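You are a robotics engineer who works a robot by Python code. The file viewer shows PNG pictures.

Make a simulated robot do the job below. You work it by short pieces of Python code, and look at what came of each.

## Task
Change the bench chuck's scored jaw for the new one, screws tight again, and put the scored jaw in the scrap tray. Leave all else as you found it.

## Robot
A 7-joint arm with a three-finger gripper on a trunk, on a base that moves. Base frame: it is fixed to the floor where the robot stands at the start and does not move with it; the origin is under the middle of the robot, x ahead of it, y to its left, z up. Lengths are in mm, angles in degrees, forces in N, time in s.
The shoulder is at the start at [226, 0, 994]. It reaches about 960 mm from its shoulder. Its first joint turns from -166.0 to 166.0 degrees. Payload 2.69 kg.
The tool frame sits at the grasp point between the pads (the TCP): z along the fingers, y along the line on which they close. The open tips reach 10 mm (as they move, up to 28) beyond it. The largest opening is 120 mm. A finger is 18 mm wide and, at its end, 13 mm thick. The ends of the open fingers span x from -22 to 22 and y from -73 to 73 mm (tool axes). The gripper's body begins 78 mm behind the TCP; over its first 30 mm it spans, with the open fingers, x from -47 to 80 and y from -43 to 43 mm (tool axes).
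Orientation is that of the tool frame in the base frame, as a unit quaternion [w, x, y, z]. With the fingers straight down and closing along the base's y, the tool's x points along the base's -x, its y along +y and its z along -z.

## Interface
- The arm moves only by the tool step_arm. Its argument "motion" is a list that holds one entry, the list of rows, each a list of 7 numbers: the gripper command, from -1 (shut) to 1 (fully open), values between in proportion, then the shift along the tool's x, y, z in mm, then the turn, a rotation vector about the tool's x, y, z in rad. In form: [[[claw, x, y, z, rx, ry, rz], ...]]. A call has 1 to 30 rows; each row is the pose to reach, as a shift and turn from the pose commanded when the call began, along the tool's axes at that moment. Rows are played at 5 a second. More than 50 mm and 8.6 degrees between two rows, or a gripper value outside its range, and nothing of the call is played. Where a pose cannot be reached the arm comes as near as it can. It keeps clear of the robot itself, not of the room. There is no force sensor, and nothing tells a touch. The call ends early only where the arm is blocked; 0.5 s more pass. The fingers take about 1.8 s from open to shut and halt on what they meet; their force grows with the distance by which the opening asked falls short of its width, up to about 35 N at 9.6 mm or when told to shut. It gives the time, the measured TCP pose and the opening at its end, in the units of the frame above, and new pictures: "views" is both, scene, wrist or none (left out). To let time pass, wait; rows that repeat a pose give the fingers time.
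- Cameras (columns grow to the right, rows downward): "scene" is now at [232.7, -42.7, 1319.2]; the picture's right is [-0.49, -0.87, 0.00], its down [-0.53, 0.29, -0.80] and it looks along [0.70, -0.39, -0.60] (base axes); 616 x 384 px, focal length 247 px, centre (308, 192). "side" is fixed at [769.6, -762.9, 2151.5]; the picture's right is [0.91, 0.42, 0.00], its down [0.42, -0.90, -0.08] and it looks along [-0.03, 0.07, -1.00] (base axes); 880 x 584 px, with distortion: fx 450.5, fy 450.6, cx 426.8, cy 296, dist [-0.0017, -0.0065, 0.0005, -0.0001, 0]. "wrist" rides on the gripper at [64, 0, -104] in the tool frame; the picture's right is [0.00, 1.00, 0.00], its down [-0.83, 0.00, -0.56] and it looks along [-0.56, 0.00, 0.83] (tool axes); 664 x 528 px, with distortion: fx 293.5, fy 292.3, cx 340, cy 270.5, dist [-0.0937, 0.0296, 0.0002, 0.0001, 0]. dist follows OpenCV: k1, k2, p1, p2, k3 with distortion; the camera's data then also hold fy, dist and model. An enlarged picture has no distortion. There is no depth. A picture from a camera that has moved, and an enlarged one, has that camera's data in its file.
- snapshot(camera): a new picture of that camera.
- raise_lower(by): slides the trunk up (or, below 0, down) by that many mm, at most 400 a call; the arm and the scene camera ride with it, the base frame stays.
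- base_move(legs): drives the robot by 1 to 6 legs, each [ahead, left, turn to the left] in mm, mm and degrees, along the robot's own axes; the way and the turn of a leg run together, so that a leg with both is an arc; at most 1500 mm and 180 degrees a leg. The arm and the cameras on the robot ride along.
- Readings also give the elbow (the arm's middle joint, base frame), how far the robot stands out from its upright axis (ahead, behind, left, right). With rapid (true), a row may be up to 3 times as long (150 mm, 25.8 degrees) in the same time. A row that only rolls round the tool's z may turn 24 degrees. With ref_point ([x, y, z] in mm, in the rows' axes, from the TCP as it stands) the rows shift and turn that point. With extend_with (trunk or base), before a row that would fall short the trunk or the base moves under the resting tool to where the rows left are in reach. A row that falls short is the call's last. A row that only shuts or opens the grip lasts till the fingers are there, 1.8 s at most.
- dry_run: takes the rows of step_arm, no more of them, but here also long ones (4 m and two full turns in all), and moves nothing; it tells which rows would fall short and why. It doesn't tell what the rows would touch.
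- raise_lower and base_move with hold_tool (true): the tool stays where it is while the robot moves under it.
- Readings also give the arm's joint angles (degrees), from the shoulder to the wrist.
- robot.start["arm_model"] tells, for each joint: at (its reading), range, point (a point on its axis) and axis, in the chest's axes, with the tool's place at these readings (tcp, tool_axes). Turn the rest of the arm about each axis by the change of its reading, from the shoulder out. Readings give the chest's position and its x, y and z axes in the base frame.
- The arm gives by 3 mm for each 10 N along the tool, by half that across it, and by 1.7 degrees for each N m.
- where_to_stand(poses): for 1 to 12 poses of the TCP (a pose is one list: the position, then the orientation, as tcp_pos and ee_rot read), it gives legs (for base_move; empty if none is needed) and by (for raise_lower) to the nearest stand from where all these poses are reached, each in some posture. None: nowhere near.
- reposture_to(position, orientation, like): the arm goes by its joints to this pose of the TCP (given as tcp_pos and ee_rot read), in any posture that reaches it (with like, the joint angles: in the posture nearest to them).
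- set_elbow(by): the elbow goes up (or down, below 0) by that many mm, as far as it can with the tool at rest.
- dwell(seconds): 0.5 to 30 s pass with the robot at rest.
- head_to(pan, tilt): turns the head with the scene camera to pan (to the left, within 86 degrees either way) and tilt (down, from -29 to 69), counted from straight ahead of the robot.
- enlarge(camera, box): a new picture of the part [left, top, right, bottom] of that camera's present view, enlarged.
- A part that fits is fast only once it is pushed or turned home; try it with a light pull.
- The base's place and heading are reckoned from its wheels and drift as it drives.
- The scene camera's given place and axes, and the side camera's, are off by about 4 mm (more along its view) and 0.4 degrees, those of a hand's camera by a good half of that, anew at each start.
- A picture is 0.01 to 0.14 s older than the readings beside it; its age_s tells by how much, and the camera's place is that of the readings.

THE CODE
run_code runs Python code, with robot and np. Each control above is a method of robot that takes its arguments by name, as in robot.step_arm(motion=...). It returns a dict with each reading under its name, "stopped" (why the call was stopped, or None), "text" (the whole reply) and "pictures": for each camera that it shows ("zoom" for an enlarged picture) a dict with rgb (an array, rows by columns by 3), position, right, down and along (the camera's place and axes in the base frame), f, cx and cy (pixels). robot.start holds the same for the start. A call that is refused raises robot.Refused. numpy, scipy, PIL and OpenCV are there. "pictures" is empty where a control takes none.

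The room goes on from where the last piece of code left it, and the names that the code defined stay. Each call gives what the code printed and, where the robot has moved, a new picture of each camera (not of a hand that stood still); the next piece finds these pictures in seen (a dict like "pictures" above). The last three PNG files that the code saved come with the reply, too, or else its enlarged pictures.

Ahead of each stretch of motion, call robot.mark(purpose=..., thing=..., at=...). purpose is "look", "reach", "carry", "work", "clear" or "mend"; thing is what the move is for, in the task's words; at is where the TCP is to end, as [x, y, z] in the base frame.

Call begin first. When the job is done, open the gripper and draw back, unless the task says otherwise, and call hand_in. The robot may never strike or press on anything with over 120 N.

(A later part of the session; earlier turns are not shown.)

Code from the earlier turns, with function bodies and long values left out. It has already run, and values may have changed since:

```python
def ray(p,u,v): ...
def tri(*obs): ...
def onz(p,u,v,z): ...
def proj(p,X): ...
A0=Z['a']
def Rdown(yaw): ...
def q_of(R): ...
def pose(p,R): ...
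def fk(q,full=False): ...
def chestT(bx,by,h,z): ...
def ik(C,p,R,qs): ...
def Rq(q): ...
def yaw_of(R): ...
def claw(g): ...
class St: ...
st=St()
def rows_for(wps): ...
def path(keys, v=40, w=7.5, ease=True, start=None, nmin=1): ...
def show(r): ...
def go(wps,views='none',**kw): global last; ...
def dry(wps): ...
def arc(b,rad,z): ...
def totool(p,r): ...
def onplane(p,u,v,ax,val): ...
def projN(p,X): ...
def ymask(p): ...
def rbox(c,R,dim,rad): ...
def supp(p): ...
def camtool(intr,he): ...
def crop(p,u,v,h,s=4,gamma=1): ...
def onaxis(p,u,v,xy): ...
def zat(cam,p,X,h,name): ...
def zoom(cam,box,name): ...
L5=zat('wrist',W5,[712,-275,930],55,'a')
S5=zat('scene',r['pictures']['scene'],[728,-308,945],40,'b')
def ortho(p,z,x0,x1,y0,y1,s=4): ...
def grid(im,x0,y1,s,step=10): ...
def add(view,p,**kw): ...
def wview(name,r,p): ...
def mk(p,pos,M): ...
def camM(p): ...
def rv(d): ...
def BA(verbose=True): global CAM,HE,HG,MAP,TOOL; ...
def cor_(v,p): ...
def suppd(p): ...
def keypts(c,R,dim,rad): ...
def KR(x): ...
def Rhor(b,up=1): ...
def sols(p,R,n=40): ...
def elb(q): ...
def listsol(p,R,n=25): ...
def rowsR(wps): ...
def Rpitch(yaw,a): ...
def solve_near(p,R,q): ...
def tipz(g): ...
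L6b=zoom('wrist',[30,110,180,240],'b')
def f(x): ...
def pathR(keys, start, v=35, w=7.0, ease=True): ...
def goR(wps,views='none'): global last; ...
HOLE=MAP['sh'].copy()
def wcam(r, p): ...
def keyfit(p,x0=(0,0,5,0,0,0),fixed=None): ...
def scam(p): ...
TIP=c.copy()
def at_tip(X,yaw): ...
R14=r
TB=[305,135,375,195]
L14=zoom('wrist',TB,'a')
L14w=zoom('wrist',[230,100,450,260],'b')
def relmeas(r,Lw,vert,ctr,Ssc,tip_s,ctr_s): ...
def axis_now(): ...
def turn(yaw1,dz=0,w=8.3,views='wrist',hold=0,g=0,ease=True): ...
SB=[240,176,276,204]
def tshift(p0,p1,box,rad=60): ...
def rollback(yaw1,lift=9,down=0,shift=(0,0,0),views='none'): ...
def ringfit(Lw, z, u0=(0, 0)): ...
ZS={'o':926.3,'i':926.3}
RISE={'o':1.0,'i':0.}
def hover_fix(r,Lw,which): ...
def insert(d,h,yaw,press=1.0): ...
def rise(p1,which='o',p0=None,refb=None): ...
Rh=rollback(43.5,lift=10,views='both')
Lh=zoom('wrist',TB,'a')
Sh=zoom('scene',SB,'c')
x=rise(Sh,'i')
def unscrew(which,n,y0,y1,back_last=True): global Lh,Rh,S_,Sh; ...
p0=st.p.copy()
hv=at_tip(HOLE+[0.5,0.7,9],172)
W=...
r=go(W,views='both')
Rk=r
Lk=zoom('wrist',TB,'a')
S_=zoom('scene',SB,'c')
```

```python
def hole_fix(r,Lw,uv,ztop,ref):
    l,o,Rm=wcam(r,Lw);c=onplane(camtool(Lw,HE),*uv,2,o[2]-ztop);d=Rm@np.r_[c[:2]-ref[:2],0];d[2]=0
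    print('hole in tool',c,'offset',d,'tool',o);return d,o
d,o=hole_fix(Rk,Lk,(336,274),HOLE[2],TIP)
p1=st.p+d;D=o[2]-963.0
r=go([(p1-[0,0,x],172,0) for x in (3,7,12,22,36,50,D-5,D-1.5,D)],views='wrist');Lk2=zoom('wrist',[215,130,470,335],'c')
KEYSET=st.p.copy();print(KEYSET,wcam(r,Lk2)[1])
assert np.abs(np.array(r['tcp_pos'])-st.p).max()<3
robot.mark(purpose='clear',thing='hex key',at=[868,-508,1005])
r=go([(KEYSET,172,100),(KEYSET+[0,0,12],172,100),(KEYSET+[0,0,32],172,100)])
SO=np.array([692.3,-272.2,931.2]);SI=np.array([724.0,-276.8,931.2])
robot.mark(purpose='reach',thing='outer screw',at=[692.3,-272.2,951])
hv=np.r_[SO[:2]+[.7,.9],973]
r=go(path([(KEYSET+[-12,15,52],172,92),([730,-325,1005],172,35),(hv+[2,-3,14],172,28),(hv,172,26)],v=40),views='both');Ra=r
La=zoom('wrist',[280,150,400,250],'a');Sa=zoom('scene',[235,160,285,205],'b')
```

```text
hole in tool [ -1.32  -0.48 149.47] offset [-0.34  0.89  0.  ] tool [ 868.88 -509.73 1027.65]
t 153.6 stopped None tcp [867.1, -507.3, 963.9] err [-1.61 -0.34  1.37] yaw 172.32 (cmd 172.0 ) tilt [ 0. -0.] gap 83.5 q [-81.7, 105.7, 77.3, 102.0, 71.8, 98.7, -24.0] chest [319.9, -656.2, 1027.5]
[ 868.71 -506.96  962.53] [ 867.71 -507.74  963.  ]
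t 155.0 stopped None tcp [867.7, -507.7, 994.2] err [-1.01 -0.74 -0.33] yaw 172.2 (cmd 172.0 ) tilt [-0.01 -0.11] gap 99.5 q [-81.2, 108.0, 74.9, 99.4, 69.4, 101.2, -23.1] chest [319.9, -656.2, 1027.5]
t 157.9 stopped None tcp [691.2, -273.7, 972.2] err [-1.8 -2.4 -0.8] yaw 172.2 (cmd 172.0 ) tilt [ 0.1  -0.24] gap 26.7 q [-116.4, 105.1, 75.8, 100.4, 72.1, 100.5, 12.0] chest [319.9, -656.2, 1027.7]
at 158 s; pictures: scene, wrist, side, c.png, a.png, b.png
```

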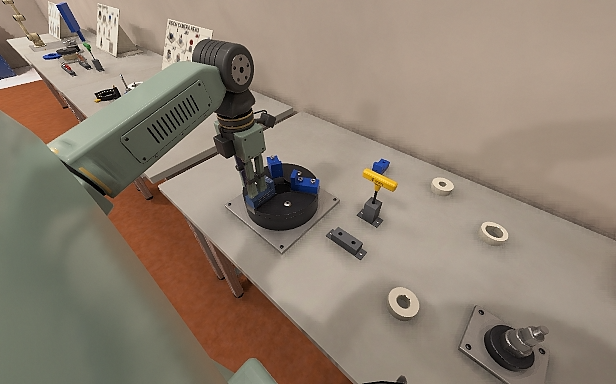

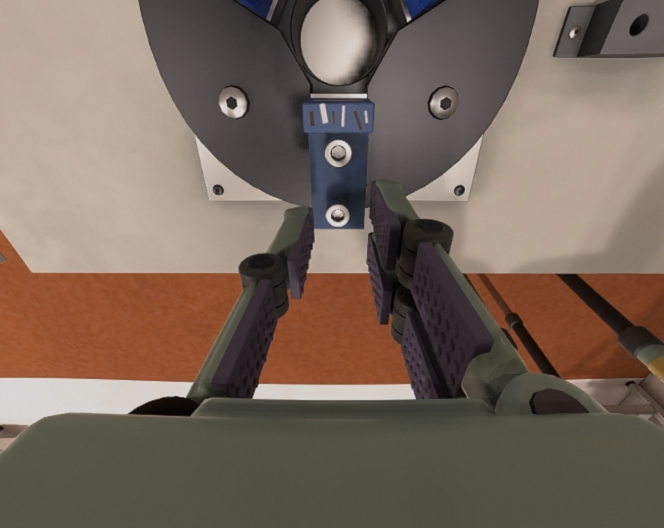

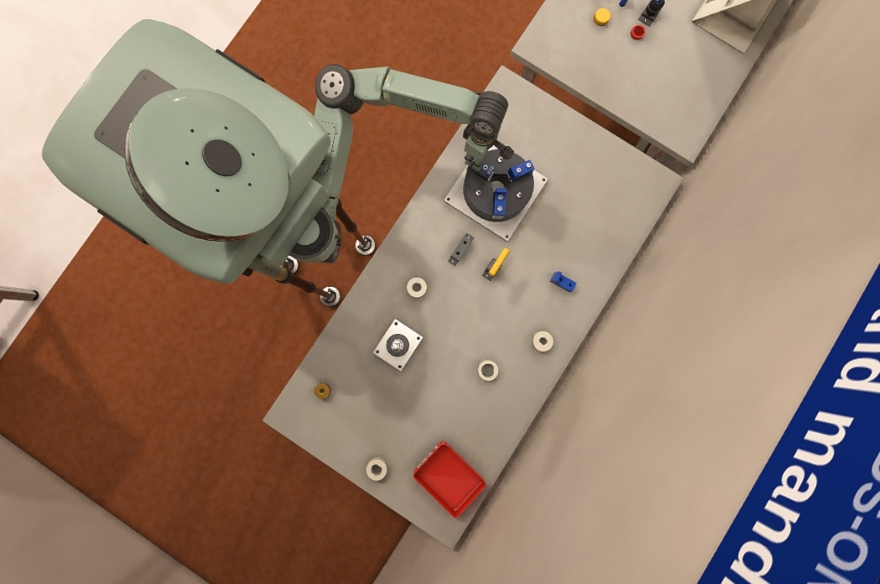

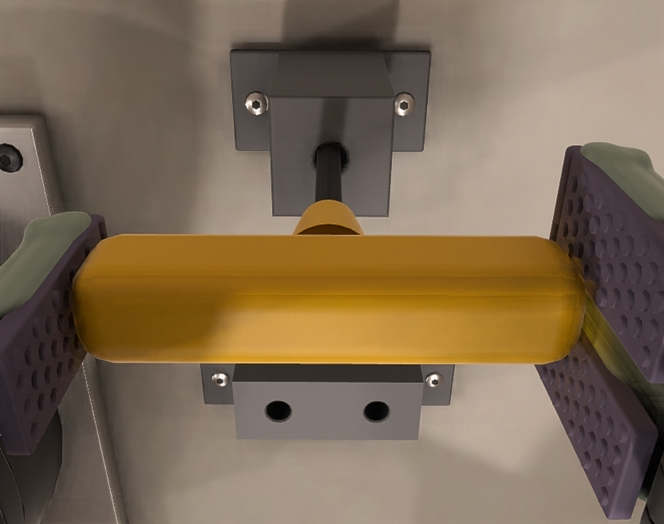

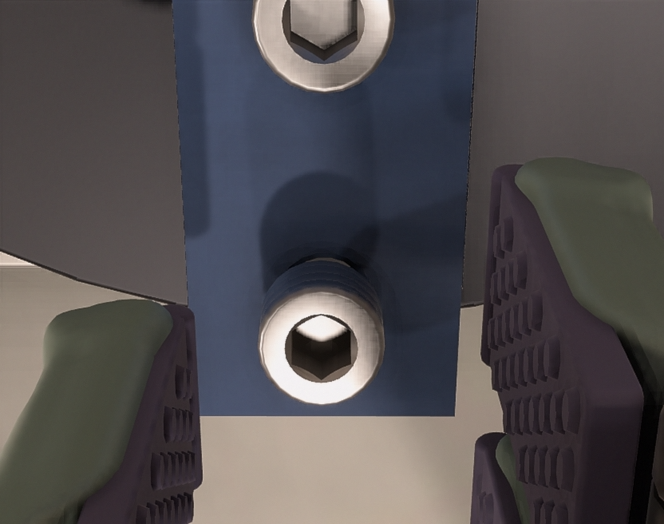

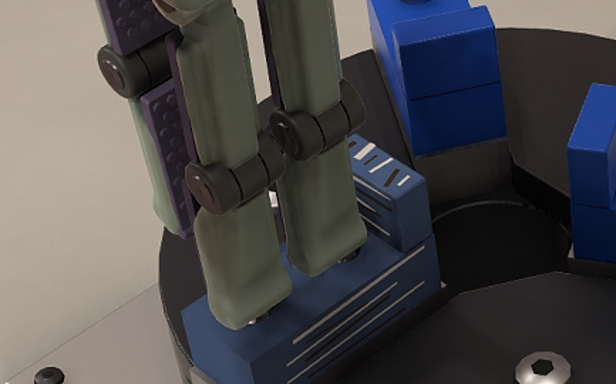

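```python
Lb=zoom('wrist',[275,85,405,235],'a');Lc=zoom('wrist',[200,70,480,290],'b');Ld=zoom('wrist',[270,170,410,280],'c')
l,o,Rm=wcam(Ra,La);ct=camtool(La,HE);print(o)
print('outer',onplane(ct,321,347,2,o[2]-931.2),ringfit(La,o[2]-931.2,(0,-1)))
print('jaw corners',onplane(ct,200,415,2,o[2]-918.2),onplane(ct,455,415,2,o[2]-918.2))
print('tips',onplane(ct,193,307,1,-13.35),onplane(ct,494,168,1,13.35),onplane(ct,482,360,1,13.35),onplane(ct,476,436,1,13.35))
```

```text
[ 692.17 -273.42  972.2 ]
outer [-0.55 -1.84 41.  ] (array([-0.7, -1.9]), np.float64(18.048903594474414))
jaw corners [-14.44 -15.87  54.  ] [-14.34  13.43  54.  ]
tips [  9.37 -13.35  26.66] [21.64 13.35 27.99] [ 3.69 13.35 28.04] [-4.76 13.35 29.19]
at 158 s; pictures: a.png, b.png, c.png
```

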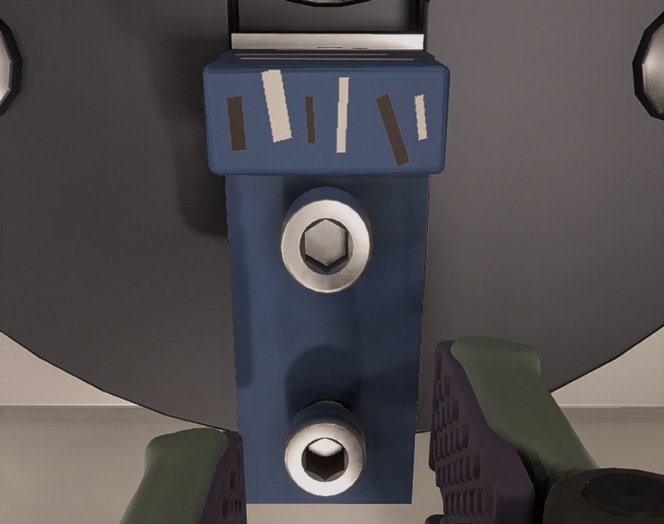

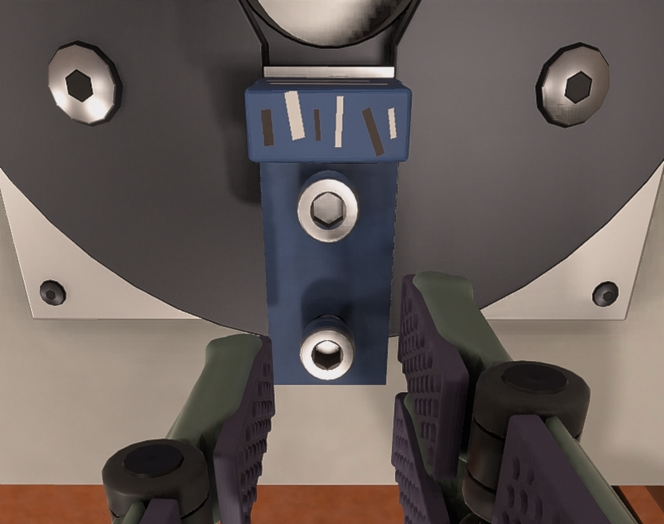

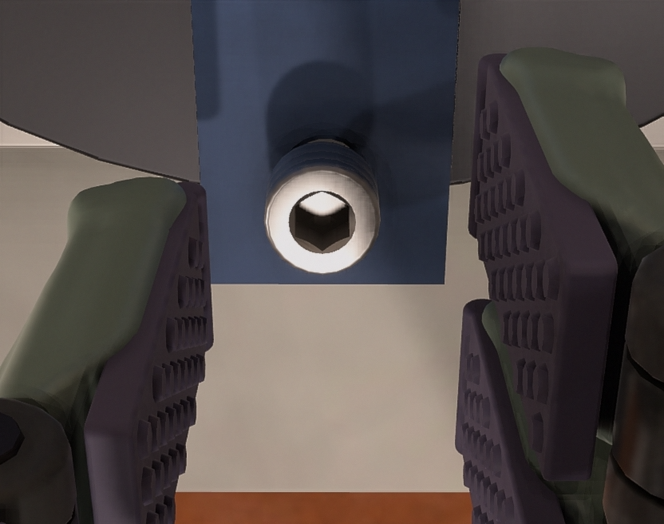

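```python
wview('a',Ra,Lc);add('a',Lc,btnL=(79,85),btnR=(577,88),pFL=(51,295),pFR=(607,296))
add('a',La,jA=(455,415),jB=(200,415))
wview('14',R14,L14w);add('14',L14w,btnR=(87,116),pFL=(490,367));add('14',L14,si=(72,438),so=(345,275),jB=(533,320),jA=(396,42))
add('5',L5,jB=(483,190),jA=(410,79));add('sd',A0,jB=(298,145),jA=(224,256));add('sc',S5,jB=(176,234),jA=(219,270))
wview('k',Rk,Lk);add('k',Lk,sbp=(133,157),sbm=(541,158),sC=(172,101),sA=(505,103),sD=(181,435),sB=(492,435))
add('6',L6b,j2o=(240,156),pFR=(121,445))
BA()
la=cor_('a',Lb);oa,Rma=TOOL['a'];print(oa)
ZJ=(MAP['jA'][2]+MAP['jB'][2])/2;print('jaw top',ZJ,'width',np.linalg.norm(MAP['jA']-MAP['jB']))
ct=camtool(Lb,HE)
for zz in (930,931,932): print(zz,onplane(ct,326,246,2,oa[2]-zz),onplane(ct,325,459,2,oa[2]-zz))
for zz in (938,940,942): print(zz,[onplane(ct,u,v,2,oa[2]-zz) for u,v in [(208,174),(445,174),(204,66),(450,66)]])
```

```text
HE [-3.55 -0.98  1.37 -0.01  0.09 -0.19] HG [-0.53 -0.32  0.58  0.04  0.01 -0.24] tips [ 9.4  25.87 26.69] rms px 0.7798383728650304
  outlier 1 sA [-0.26 -2.51]
  outlier 5 jA [-0.73 -4.31]
  outlier sc jA [-5.72 -4.39]
[[ 0.04 -0.1   0.17  0.02  0.14 -0.05]
 [ 0.31  0.3   0.38 -0.03 -0.01 -0.05]
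 [-0.51 -0.34  0.56  0.07  0.02  0.07]
 [ 0.47 -0.4   0.16  0.02 -0.07 -0.  ]
 [ 0.29 -0.83  0.13 -0.09  0.02  0.15]
 [-0.18  0.01 -0.9  -0.01  0.01  0.05]
 [ 1.44  0.32  0.28 -0.02 -0.04 -0.02]
 [ 0.37 -0.49 -0.91  0.02 -0.01  0.03]
 [-0.57 -0.66 -0.3   0.09 -0.03 -0.12]
 [ 5.59  2.62 -7.36  0.03  0.59  0.17]
 [ 3.26 -7.72  1.53  0.32 -0.04  0.33]]
bbm [ 752.13 -537.07  822.91]
bbp [ 764.76 -449.79  824.88]
bhm [ 755.98 -512.47  843.98]
bhp [ 761.18 -474.85  844.01]
btnB [ 844.95 -293.28  894.76]
btnL [ 751.99 -221.09  895.19]
btnR [ 735.79 -337.73  894.25]
j2i [ 798.1  -334.11  925.61]
j2o [ 809.68 -364.04  926.51]
j3o [ 830.24 -216.38  926.23]
jA [ 676.18 -285.06  917.17]
jB [ 680.69 -255.82  918.61]
nj [1094.01 -455.34  839.86]
njA [1107.47 -471.14  839.22]
njB [1108.99 -441.43  839.66]
njC [1039.16 -467.02  817.97]
njD [1041.14 -437.11  817.93]
pBL [ 894.78 -194.52  831.34]
pBR [ 866.14 -401.59  832.44]
pFL [ 688.52 -166.84  832.31]
pFR [ 660.21 -372.98  832.31]
sA [ 881.29 -526.51  878.66]
sB [ 849.72 -522.24  878.28]
sC [ 885.56 -494.96  877.92]
sD [ 853.89 -490.56  878.11]
sbm [ 864.34 -532.39  823.58]
sbp [ 870.83 -484.63  823.53]
sh [ 867.49 -508.59  878.15]
si [ 723.96 -276.91  926.45]
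so [ 692.16 -272.46  925.87]
[ 692.64 -273.38  972.48]
jaw top 917.8906019043501 width 29.629216733518522
930 [30.92 -1.69 42.48] [-1.2  -1.85 42.48]
931 [31.13 -1.68 41.48] [-0.77 -1.84 41.48]
932 [31.33 -1.68 40.48] [-0.35 -1.84 40.48]
938 [array([ 41.24, -16.8 ,  34.48]), array([41.34, 13.64, 34.48]), array([ 53.19, -16.48,  34.48]), array([53.29, 13.43, 34.48])]
940 [array([ 41.52, -16.57,  32.48]), array([41.62, 13.42, 32.48]), array([ 53.3 , -16.26,  32.48]), array([53.39, 13.22, 32.48])]
942 [array([ 41.8 , -16.34,  30.48]), array([41.9 , 13.21, 30.48]), array([ 53.4 , -16.03,  30.48]), array([53.5 , 13.01, 30.48])]
at 158 s; pictures: none, as the robot has not moved
```

```python
d=Rma@np.array([-.77,-1.84,0]);d[2]=0;p1=st.p+d;D=oa[2]-950.8
r=go([(p1-[0,0,x],172,g) for x,g in ((4,26),(10,24),(16,22),(D-1.5,21),(D,21))]+[(p1-[0,0,D],172,0)],views='both');Rg1=r
Lg1=zoom('wrist',[290,190,390,290],'a');print(wcam(r,Lg1)[1]);PO=st.p.copy()
robot.mark(purpose='carry',thing='outer screw',at=[756,-512,873])
r=go([(PO+[0,0,x],172,0) for x in (3,8,16,26,36,44)],views='both');Rg2=r
Lg2=zoom('wrist',[290,180,390,280],'b');Sg2=zoom('scene',[235,165,280,205],'c')
```

```text
t 159.8 stopped None tcp [692.5, -270.9, 950.7] err [ 0.01 -1.53 -0.62] yaw 172.09 (cmd 172.0 ) tilt [ 0.09 -0.35] gap 11.1 q [-116.7, 103.5, 77.6, 101.6, 73.9, 98.9, 12.0] chest [320.0, -656.3, 1027.7]
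[ 692.7  -271.36  950.96]
t 161.5 stopped None tcp [692.1, -270.9, 996.1] err [-0.39 -1.53  0.78] yaw 172.2 (cmd 172.0 ) tilt [ 0.1  -0.24] gap 11.1 q [-116.0, 106.8, 74.3, 98.1, 70.6, 102.3, 13.1] chest [320.0, -656.2, 1027.7]
at 161 s; pictures: scene, wrist, side, a.png, b.png, c.png
```

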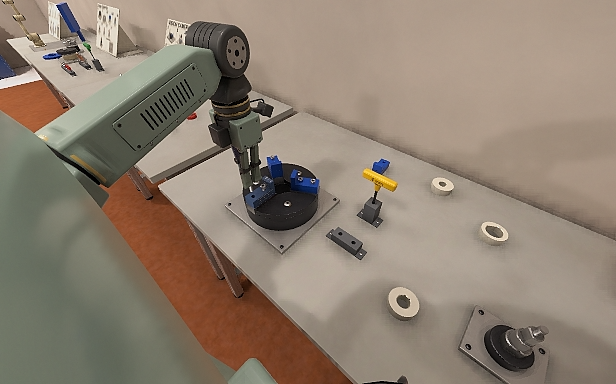

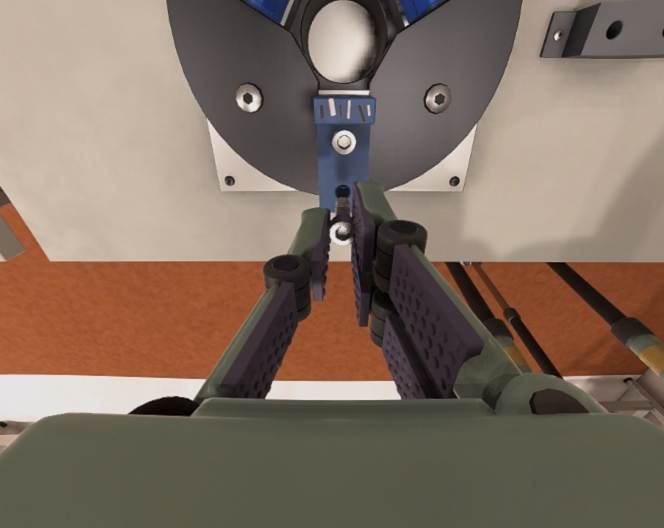

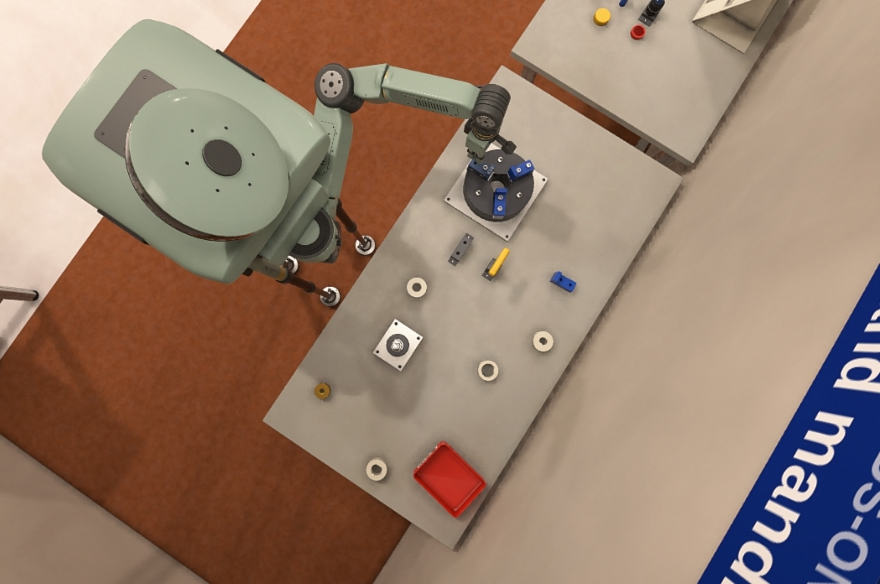

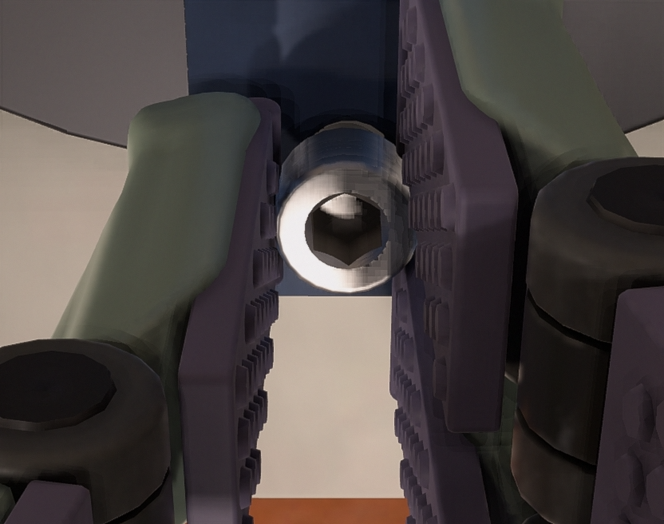

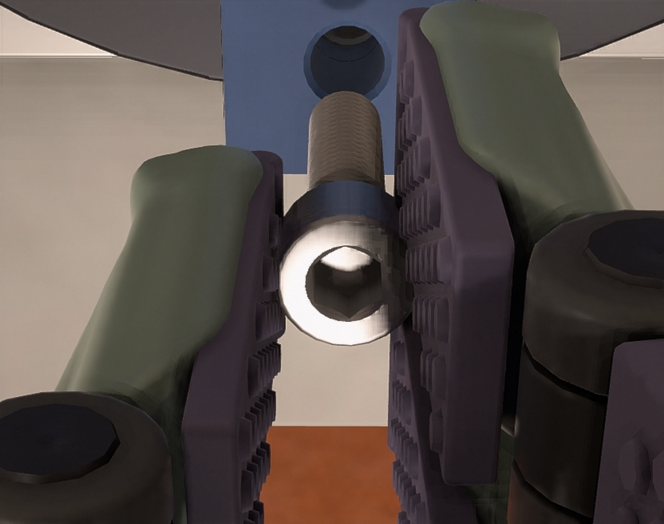

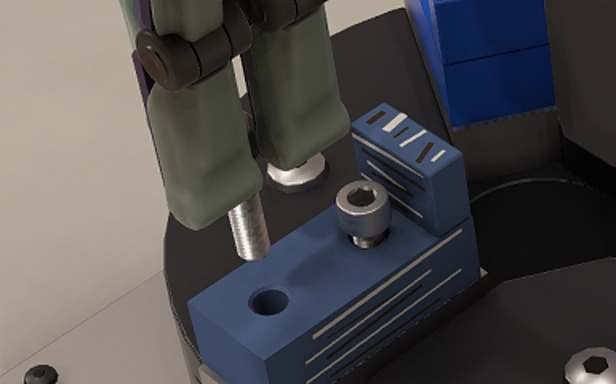

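```python
l,o,Rm=wcam(Rg2,Lg2);ct=camtool(Lg2,HE);print(o)
print('head',onplane(ct,346,283,2,19.8),'tip near edge',[onplane(ct,345,91,2,z) for z in (53,55,57)])
s=scam(Sg2);print('tip scene',Rm.T@(onaxis(s,254,251,o[:2]+[0,-1])-o))
ST=np.array([0.,0.7,55.])
BM,BP=MAP['bhm'].copy(),MAP['bhp'].copy()
hv=BM+[.6,1.2,6]-Rdown(172).apply(ST)
W=path([([700,-300,1000],172,0),([745,-470,975],172,0),(hv+[-1,4,22],172,0),(hv,172,0)],v=35)
r=go(W,views='both');Rb=r
Lb1=zoom('wrist',[290,170,390,270],'a');Sb1=zoom('scene',[322,215,372,258],'b')
```

```text
[ 691.87 -270.74  995.78]
head [-0.48  0.51 19.8 ] tip near edge [array([ 5.48,  0.62, 53.  ]), array([ 4.77,  0.64, 55.  ]), array([ 4.07,  0.66, 57.  ])]
tip scene [-0.85  0.27 60.12]
t 164.1 stopped None tcp [755.2, -511.4, 905.7] err [-1.48 -0.83  0.72] yaw 172.09 (cmd 172.0 ) tilt [-0.01 -0.11] gap 11.1 q [-99.4, 105.7, 79.4, 126.2, 71.1, 89.0, -28.5] chest [318.9, -656.2, 1030.9]
at 164 s; pictures: scene, wrist, side, a.png, b.png
```

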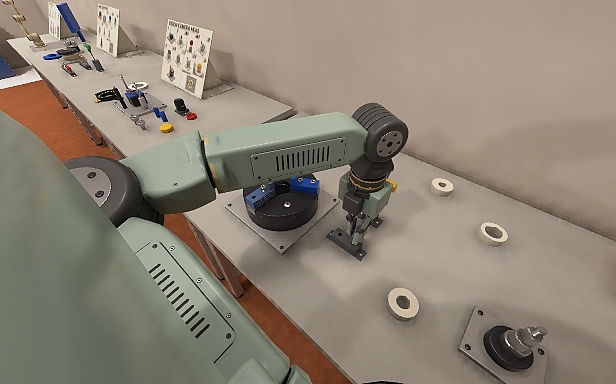

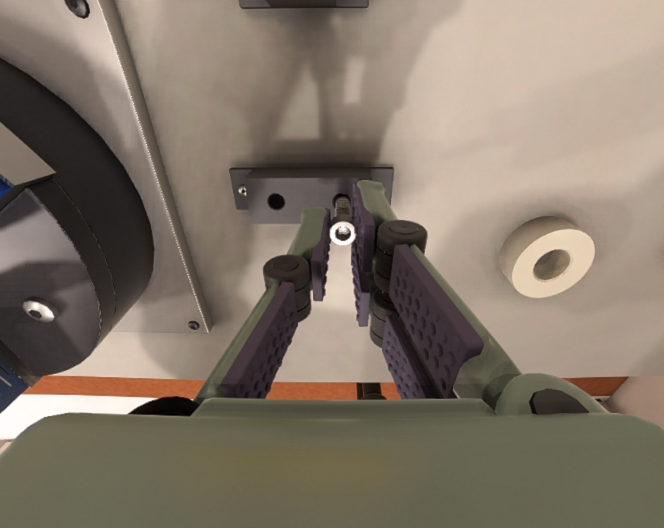

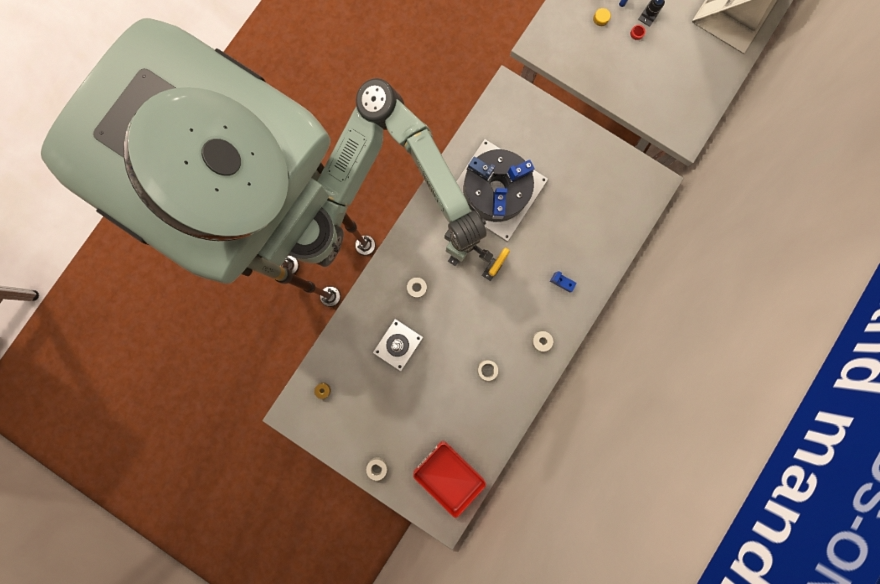

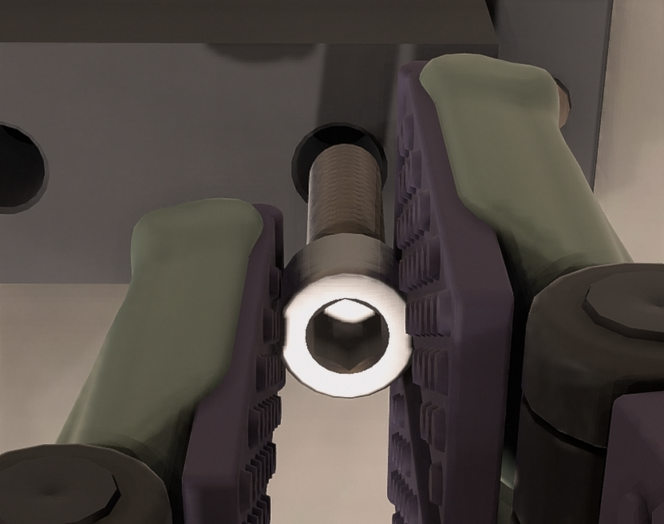

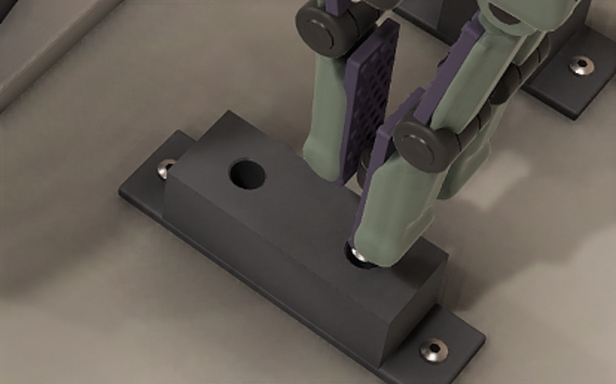

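```python
ST=np.array([-.35,.65,58.])
d,o=hole_fix(Rb,Lb1,(340,168),844.0,ST)
p1=st.p+d;D=o[2]-(844+58-22)
r=go([(p1-[0,0,x],172,0) for x in (0.5,3,7,13,19,D-2,D)],views='both');Rb2=r
Lb2=zoom('wrist',[290,170,390,270],'a');Sb2=zoom('scene',[322,215,372,258],'b');print(wcam(r,Lb2)[1])
```

```text
hole in tool [-0.23  0.16 61.3 ] offset [0.18 0.47 0.  ] tool [ 755.91 -511.9   905.3 ]
t 165.8 stopped None tcp [755.7, -510.9, 882.8] err [-1.17 -0.79  3.12] yaw 172.09 (cmd 172.0 ) tilt [ 0.11 -0.01] gap 11.1 q [-99.1, 104.4, 82.4, 127.1, 74.1, 87.2, -29.0] chest [318.5, -656.3, 1031.2]
[ 756.08 -511.31  882.99]
at 166 s; pictures: scene, wrist, side, a.png, b.png
```

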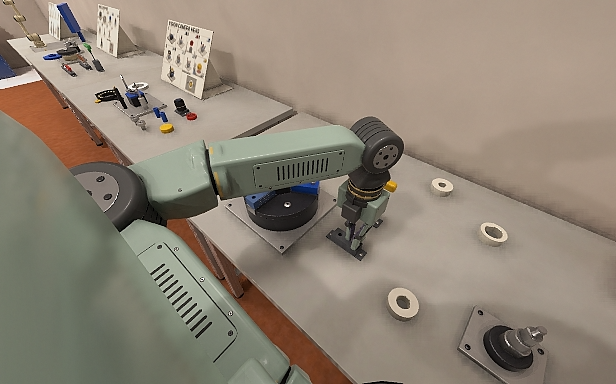

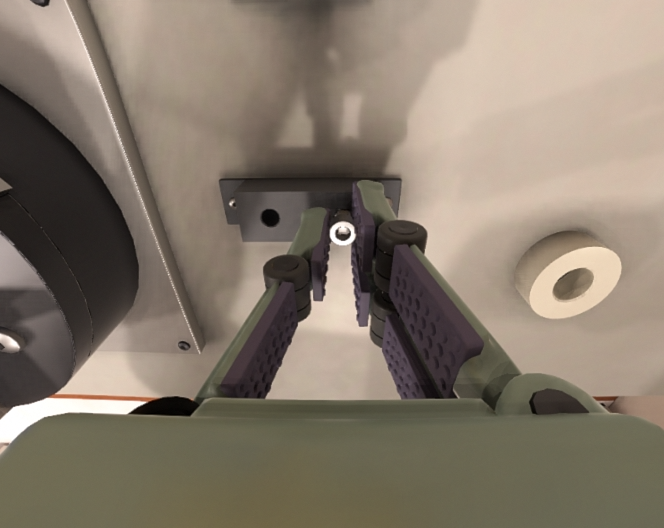

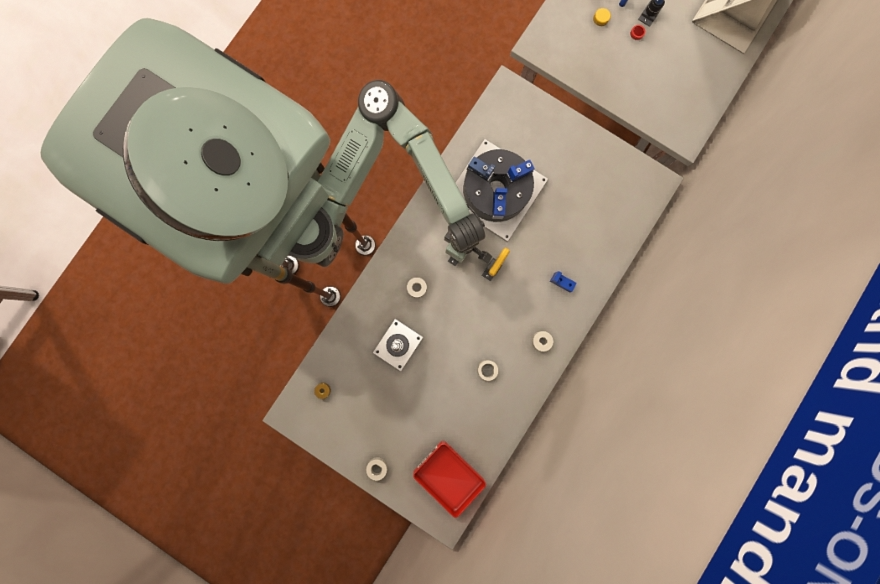

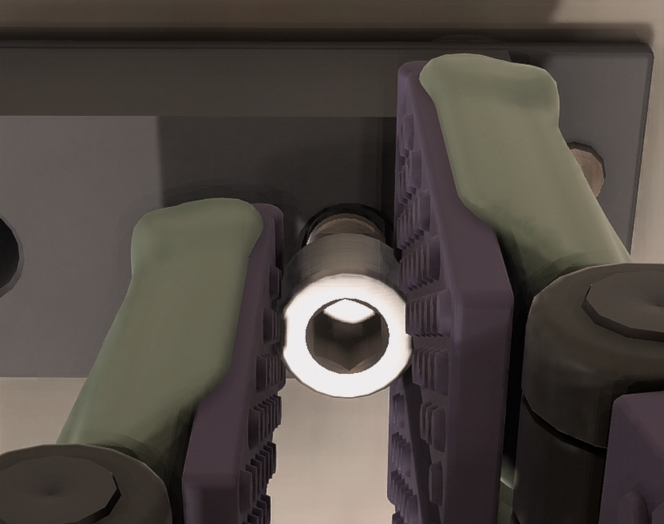

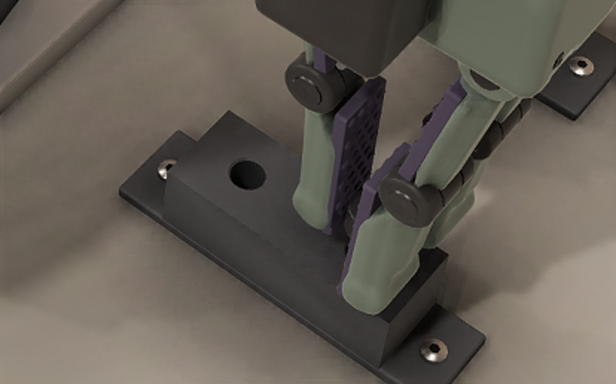

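```python
robot.mark(purpose='clear',thing='outer screw',at=[756,-511,915])
p0=st.p.copy();POB=p0.copy()
r=go([(p0+[0,0,2],172,22),(p0+[0,0,2.5],172,22),(p0+[0,0,10],172,22),(p0+[0,0,26],172,22)])
SI=np.array([723.9,-276.7,931.2]);YI=144
gi=SI[:2]-Rdown(YI).apply([8,0,0])[:2]
robot.mark(purpose='reach',thing='inner screw',at=[float(gi[0]),float(gi[1]),952])
hv=np.r_[gi+[.6,1.2],973]
r=go(path([(p0+[-6,25,75],169,22),([722,-330,992],150,20),(hv+[0,-4,12],YI,19),(hv,YI,19)],v=38),views='both');Ri=r
Li=zoom('wrist',[285,135,395,255],'a');Si_=zoom('scene',[235,160,285,205],'b');Sb3=zoom('scene',[322,215,372,258],'c')
```

```text
t 167.0 stopped None tcp [755.4, -511.6, 906.5] err [-1.47 -1.49  0.82] yaw 172.09 (cmd 172.0 ) tilt [0.12 0.11] gap 22.1 q [-99.5, 105.9, 79.3, 126.0, 71.1, 89.0, -28.3] chest [318.8, -656.2, 1030.9]
t 169.5 stopped None tcp [716.9, -272.1, 972.7] err [-1.13 -1.3  -0.3 ] yaw 144.11 (cmd 144.0 ) tilt [ 0.04 -0.25] gap 19.9 q [-112.3, 105.8, 77.5, 96.9, 72.3, 100.0, 39.7] chest [318.6, -655.9, 1030.6]
at 169 s; pictures: scene, wrist, side, a.png, b.png, c.png
```

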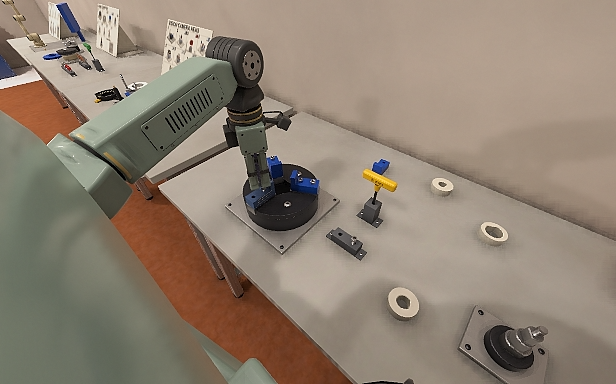

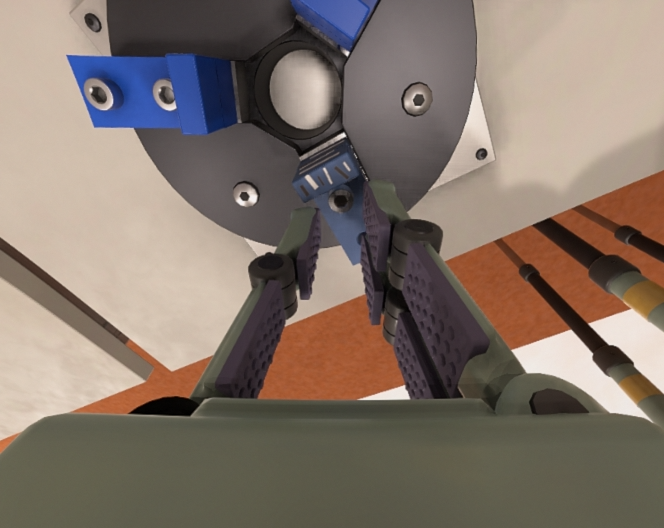

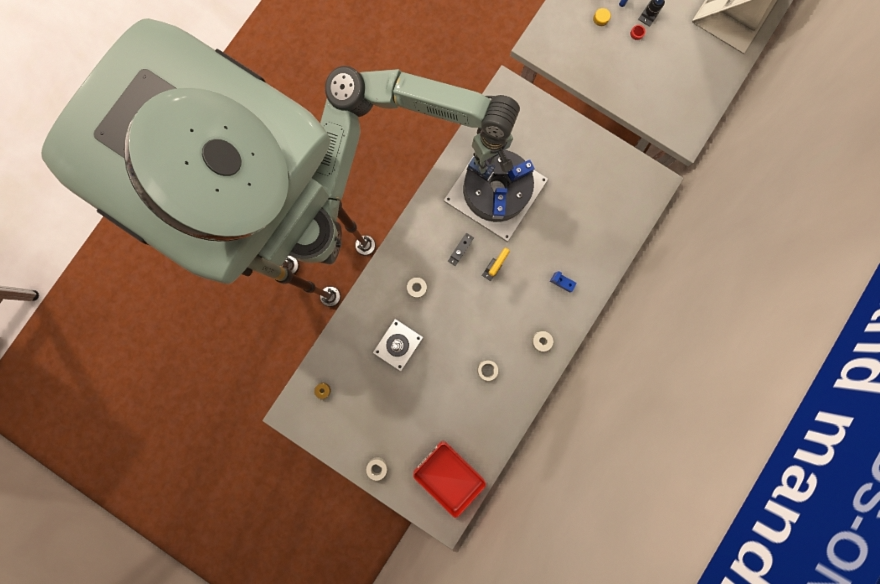

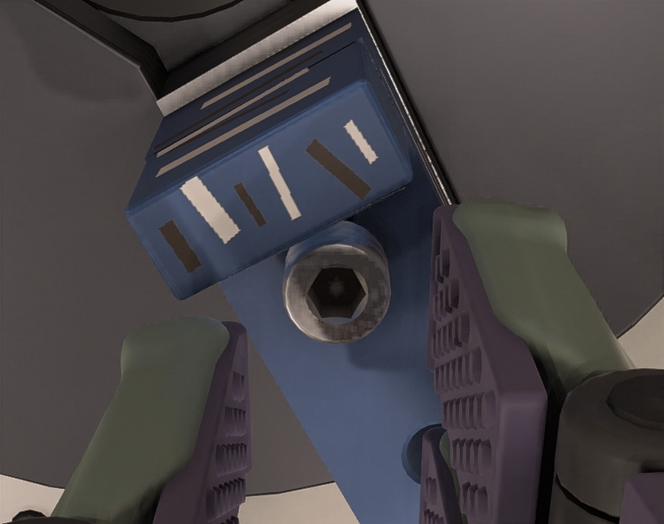

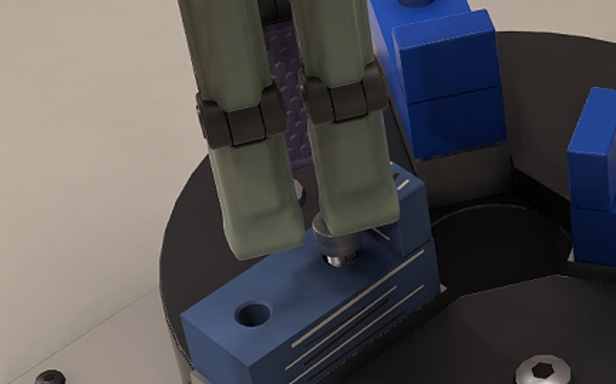

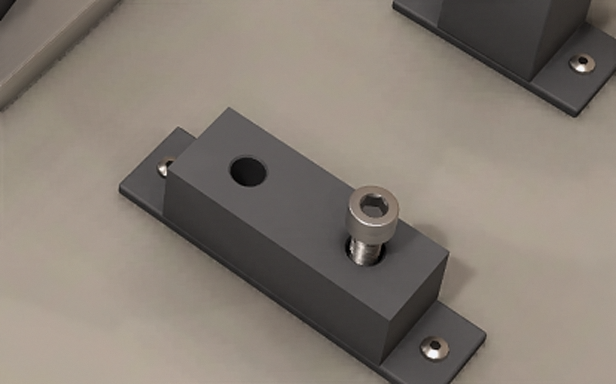

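```python
l,o,Rm=wcam(Ri,Li);ct=camtool(Li,HE);print(o)
c=onplane(ct,336,292,2,o[2]-931.2);print('screw',c)
a=onplane(ct,179,301,2,o[2]-939.5);b_=onplane(ct,413,183,2,o[2]-939.5);print('step corners',a,b_,np.linalg.norm(a-b_))
print('finger tips',onplane(ct,245,324,2,27.8),onplane(ct,435,208,2,27.8),onplane(ct,427,365,2,27.8))
t=(b_-a)[:2];t/=np.linalg.norm(t);n=np.array([t[1],-t[0]])
for g in (19,13):
  for sh in (-1,-.5,0,.5):
    off=np.array([sh,c[1]]);print(g,sh,'screw x',round(c[0]-sh,1),'single',round(a[0]-sh-9,1),'pair',round(-n@(np.array([22,g/2])+off-a[:2]),1))
```

```text
[ 717.13 -272.5   972.97]
screw [ 7.32 -0.28 41.77]
step corners [  9.25 -18.21  33.47] [22.61  7.93 33.47] 29.354055999773752
finger tips [  8.77 -10.38  27.8 ] [21.61  9.97 27.8 ] [ 3.98  9.94 27.8 ]
19 -1 screw x 8.3 single 1.3 pair 2.0
19 -0.5 screw x 7.8 single 0.8 pair 1.6
19 0 screw x 7.3 single 0.3 pair 1.1
19 0.5 screw x 6.8 single -0.2 pair 0.7
13 -1 screw x 8.3 single 1.3 pair 0.6
13 -0.5 screw x 7.8 single 0.8 pair 0.2
13 0 screw x 7.3 single 0.3 pair -0.2
13 0.5 screw x 6.8 single -0.2 pair -0.7
at 169 s; pictures: none, as the robot has not moved
```

```python
d=Rm@np.array([-1.0,-.28,0]);d[2]=0;p1=st.p+d
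r=go([(p1-[0,0,x],YI,19) for x in (1,3,6,9,11)],views='both');Ri2=r
Li2=zoom('wrist',[285,135,395,255],'a');Si2=zoom('scene',[235,160,285,205],'b');l,o,Rm=wcam(r,Li2);print(o)
```

```text
t 170.8 stopped None tcp [715.9, -272.1, 962.2] err [-1.48 -2.11  0.2 ] yaw 144.25 (cmd 144.0 ) tilt [ 0.18 -0.18] gap 19.9 q [-112.8, 104.9, 78.2, 98.0, 73.2, 99.1, 39.4] chest [318.6, -655.9, 1030.6]
[ 715.98 -272.07  962.  ]
at 171 s; pictures: scene, wrist, side, a.png, b.png
```

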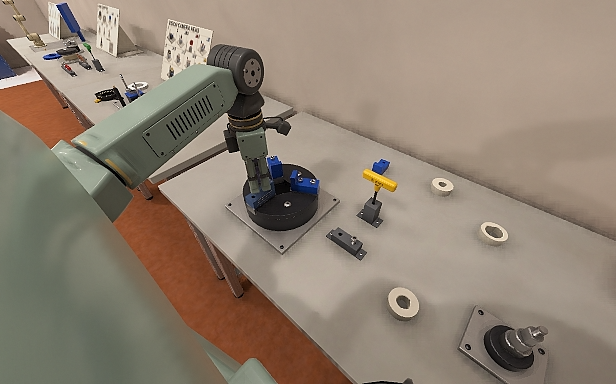

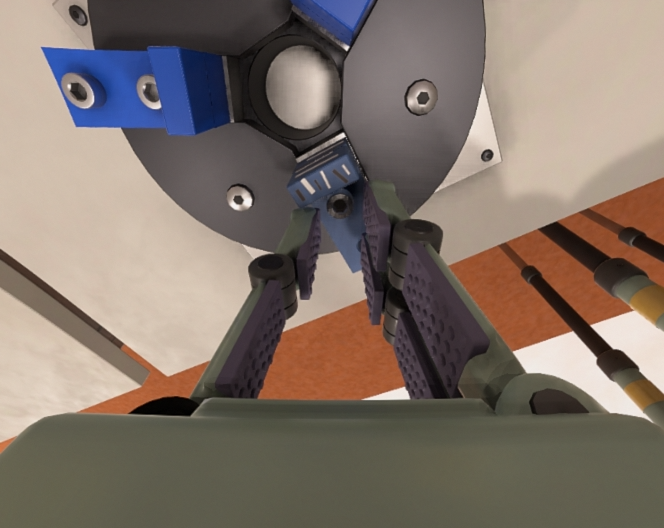

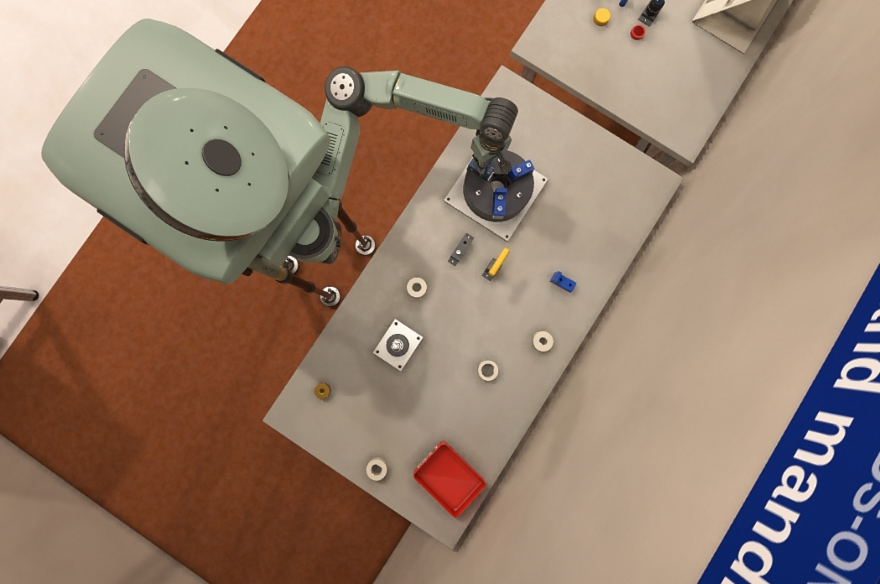

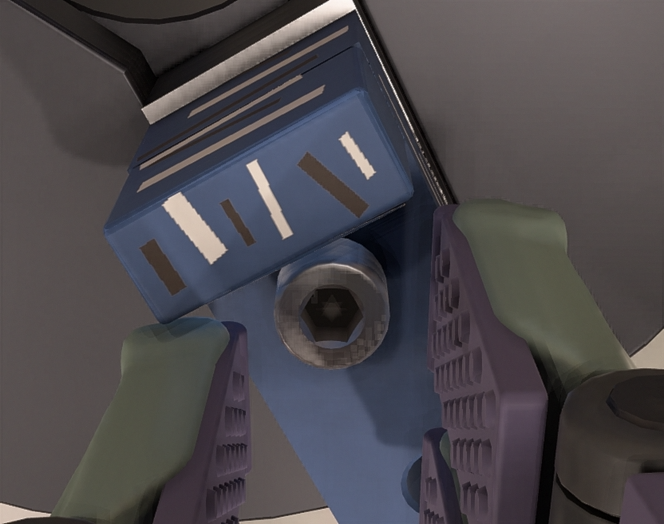

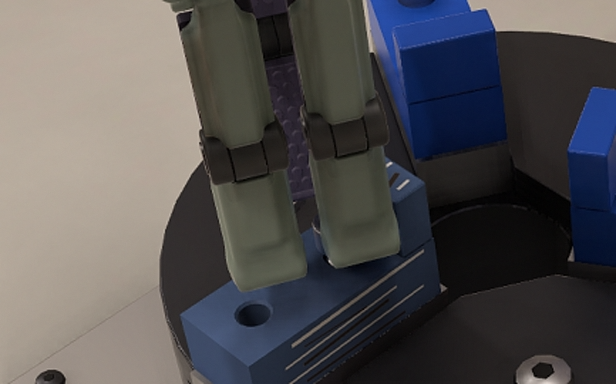

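```python
ct=camtool(Li2,HE);c=onplane(ct,331,316,2,o[2]-931.2);print('screw',c,onplane(ct,162,325,2,o[2]-939.5),onplane(ct,415,193,2,o[2]-939.5))
d=Rm@np.array([c[0]-8.0,c[1],0]);d[2]=0;print(d);p1=st.p+d;D=o[2]-950.8
r=go([(p1-[0,0,x],YI,19) for x in (3,7,D-1,D)]+[(p1-[0,0,D],YI,0)],views='both');Ri3=r;PI=st.p.copy()
Li3=zoom('wrist',[285,150,395,270],'a');Si3=zoom('scene',[235,160,285,205],'b');l,o,Rm=wcam(r,Li3);print(o)
```

```text
screw [ 8.56 -0.88 30.8 ] [ 10.73 -18.79  22.5 ] [24.67  7.45 22.5 ]
[0.97 0.39 0.  ]
t 172.3 stopped None tcp [717.0, -271.0, 951.2] err [-1.35 -1.41  0.4 ] yaw 144.25 (cmd 144.0 ) tilt [ 0.04 -0.25] gap 13.2 q [-112.7, 104.2, 79.1, 98.4, 74.0, 98.3, 39.2] chest [318.7, -655.9, 1030.5]
[ 717.79 -271.25  950.84]
at 172 s; pictures: scene, wrist, side, a.png, b.png
```

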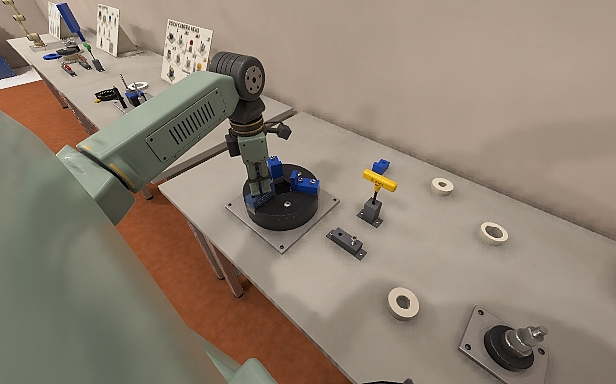

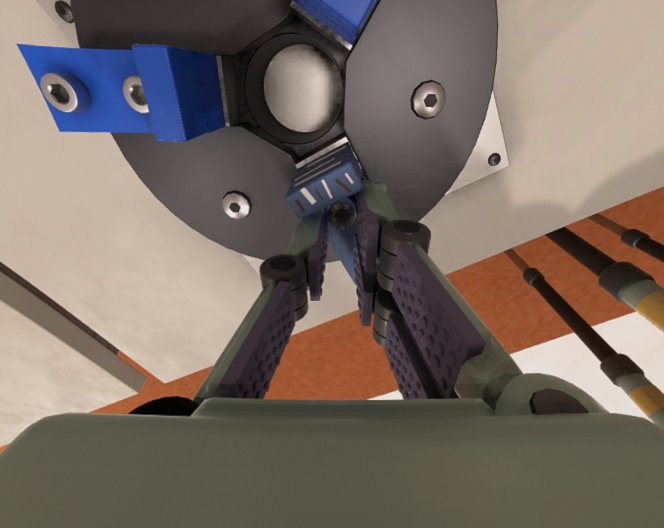

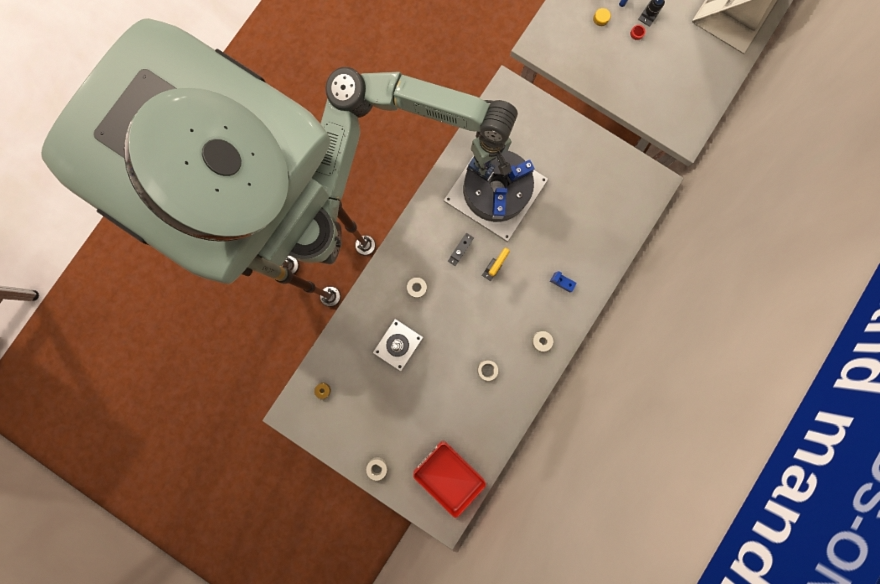

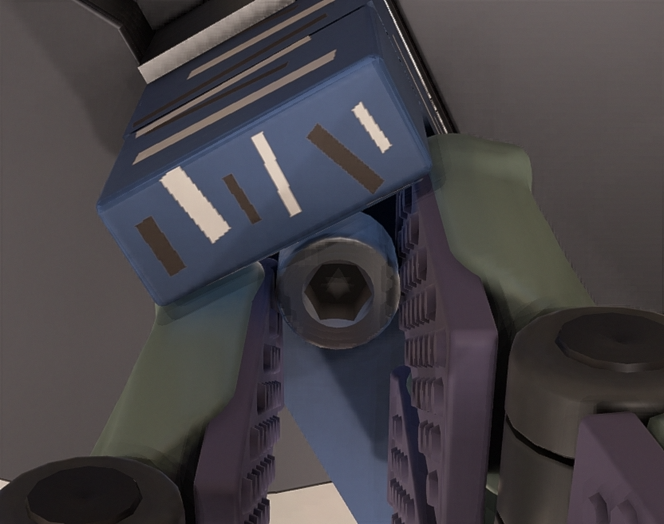

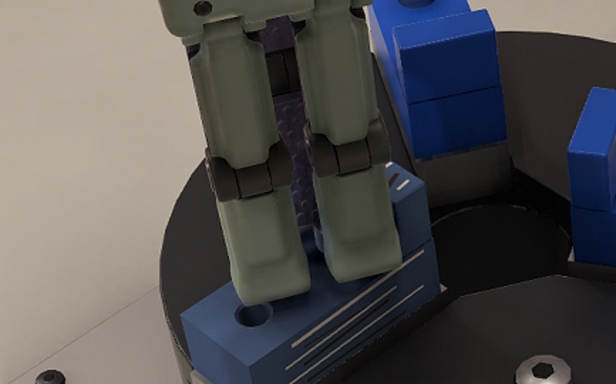

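```python
robot.mark(purpose='carry',thing='inner screw',at=[755,-470,883])
r=go([(PI+[0,0,x],YI,0) for x in (2,6,12,20,30,40,48)],views='both');Ri4=r
Li4=zoom('wrist',[290,160,390,260],'a');Si4=zoom('scene',[235,160,285,205],'b');l,o,Rm=wcam(r,Li4);print(o)
```

```text
t 174.1 stopped None tcp [717.4, -270.9, 999.0] err [-0.95 -1.31  0.2 ] yaw 144.25 (cmd 144.0 ) tilt [ 0.18 -0.18] gap 13.2 q [-111.7, 107.6, 75.7, 94.5, 70.6, 102.1, 40.5] chest [318.6, -655.9, 1030.5]
[ 718.02 -271.16  999.47]
at 174 s; pictures: scene, wrist, side, a.png, b.png
```

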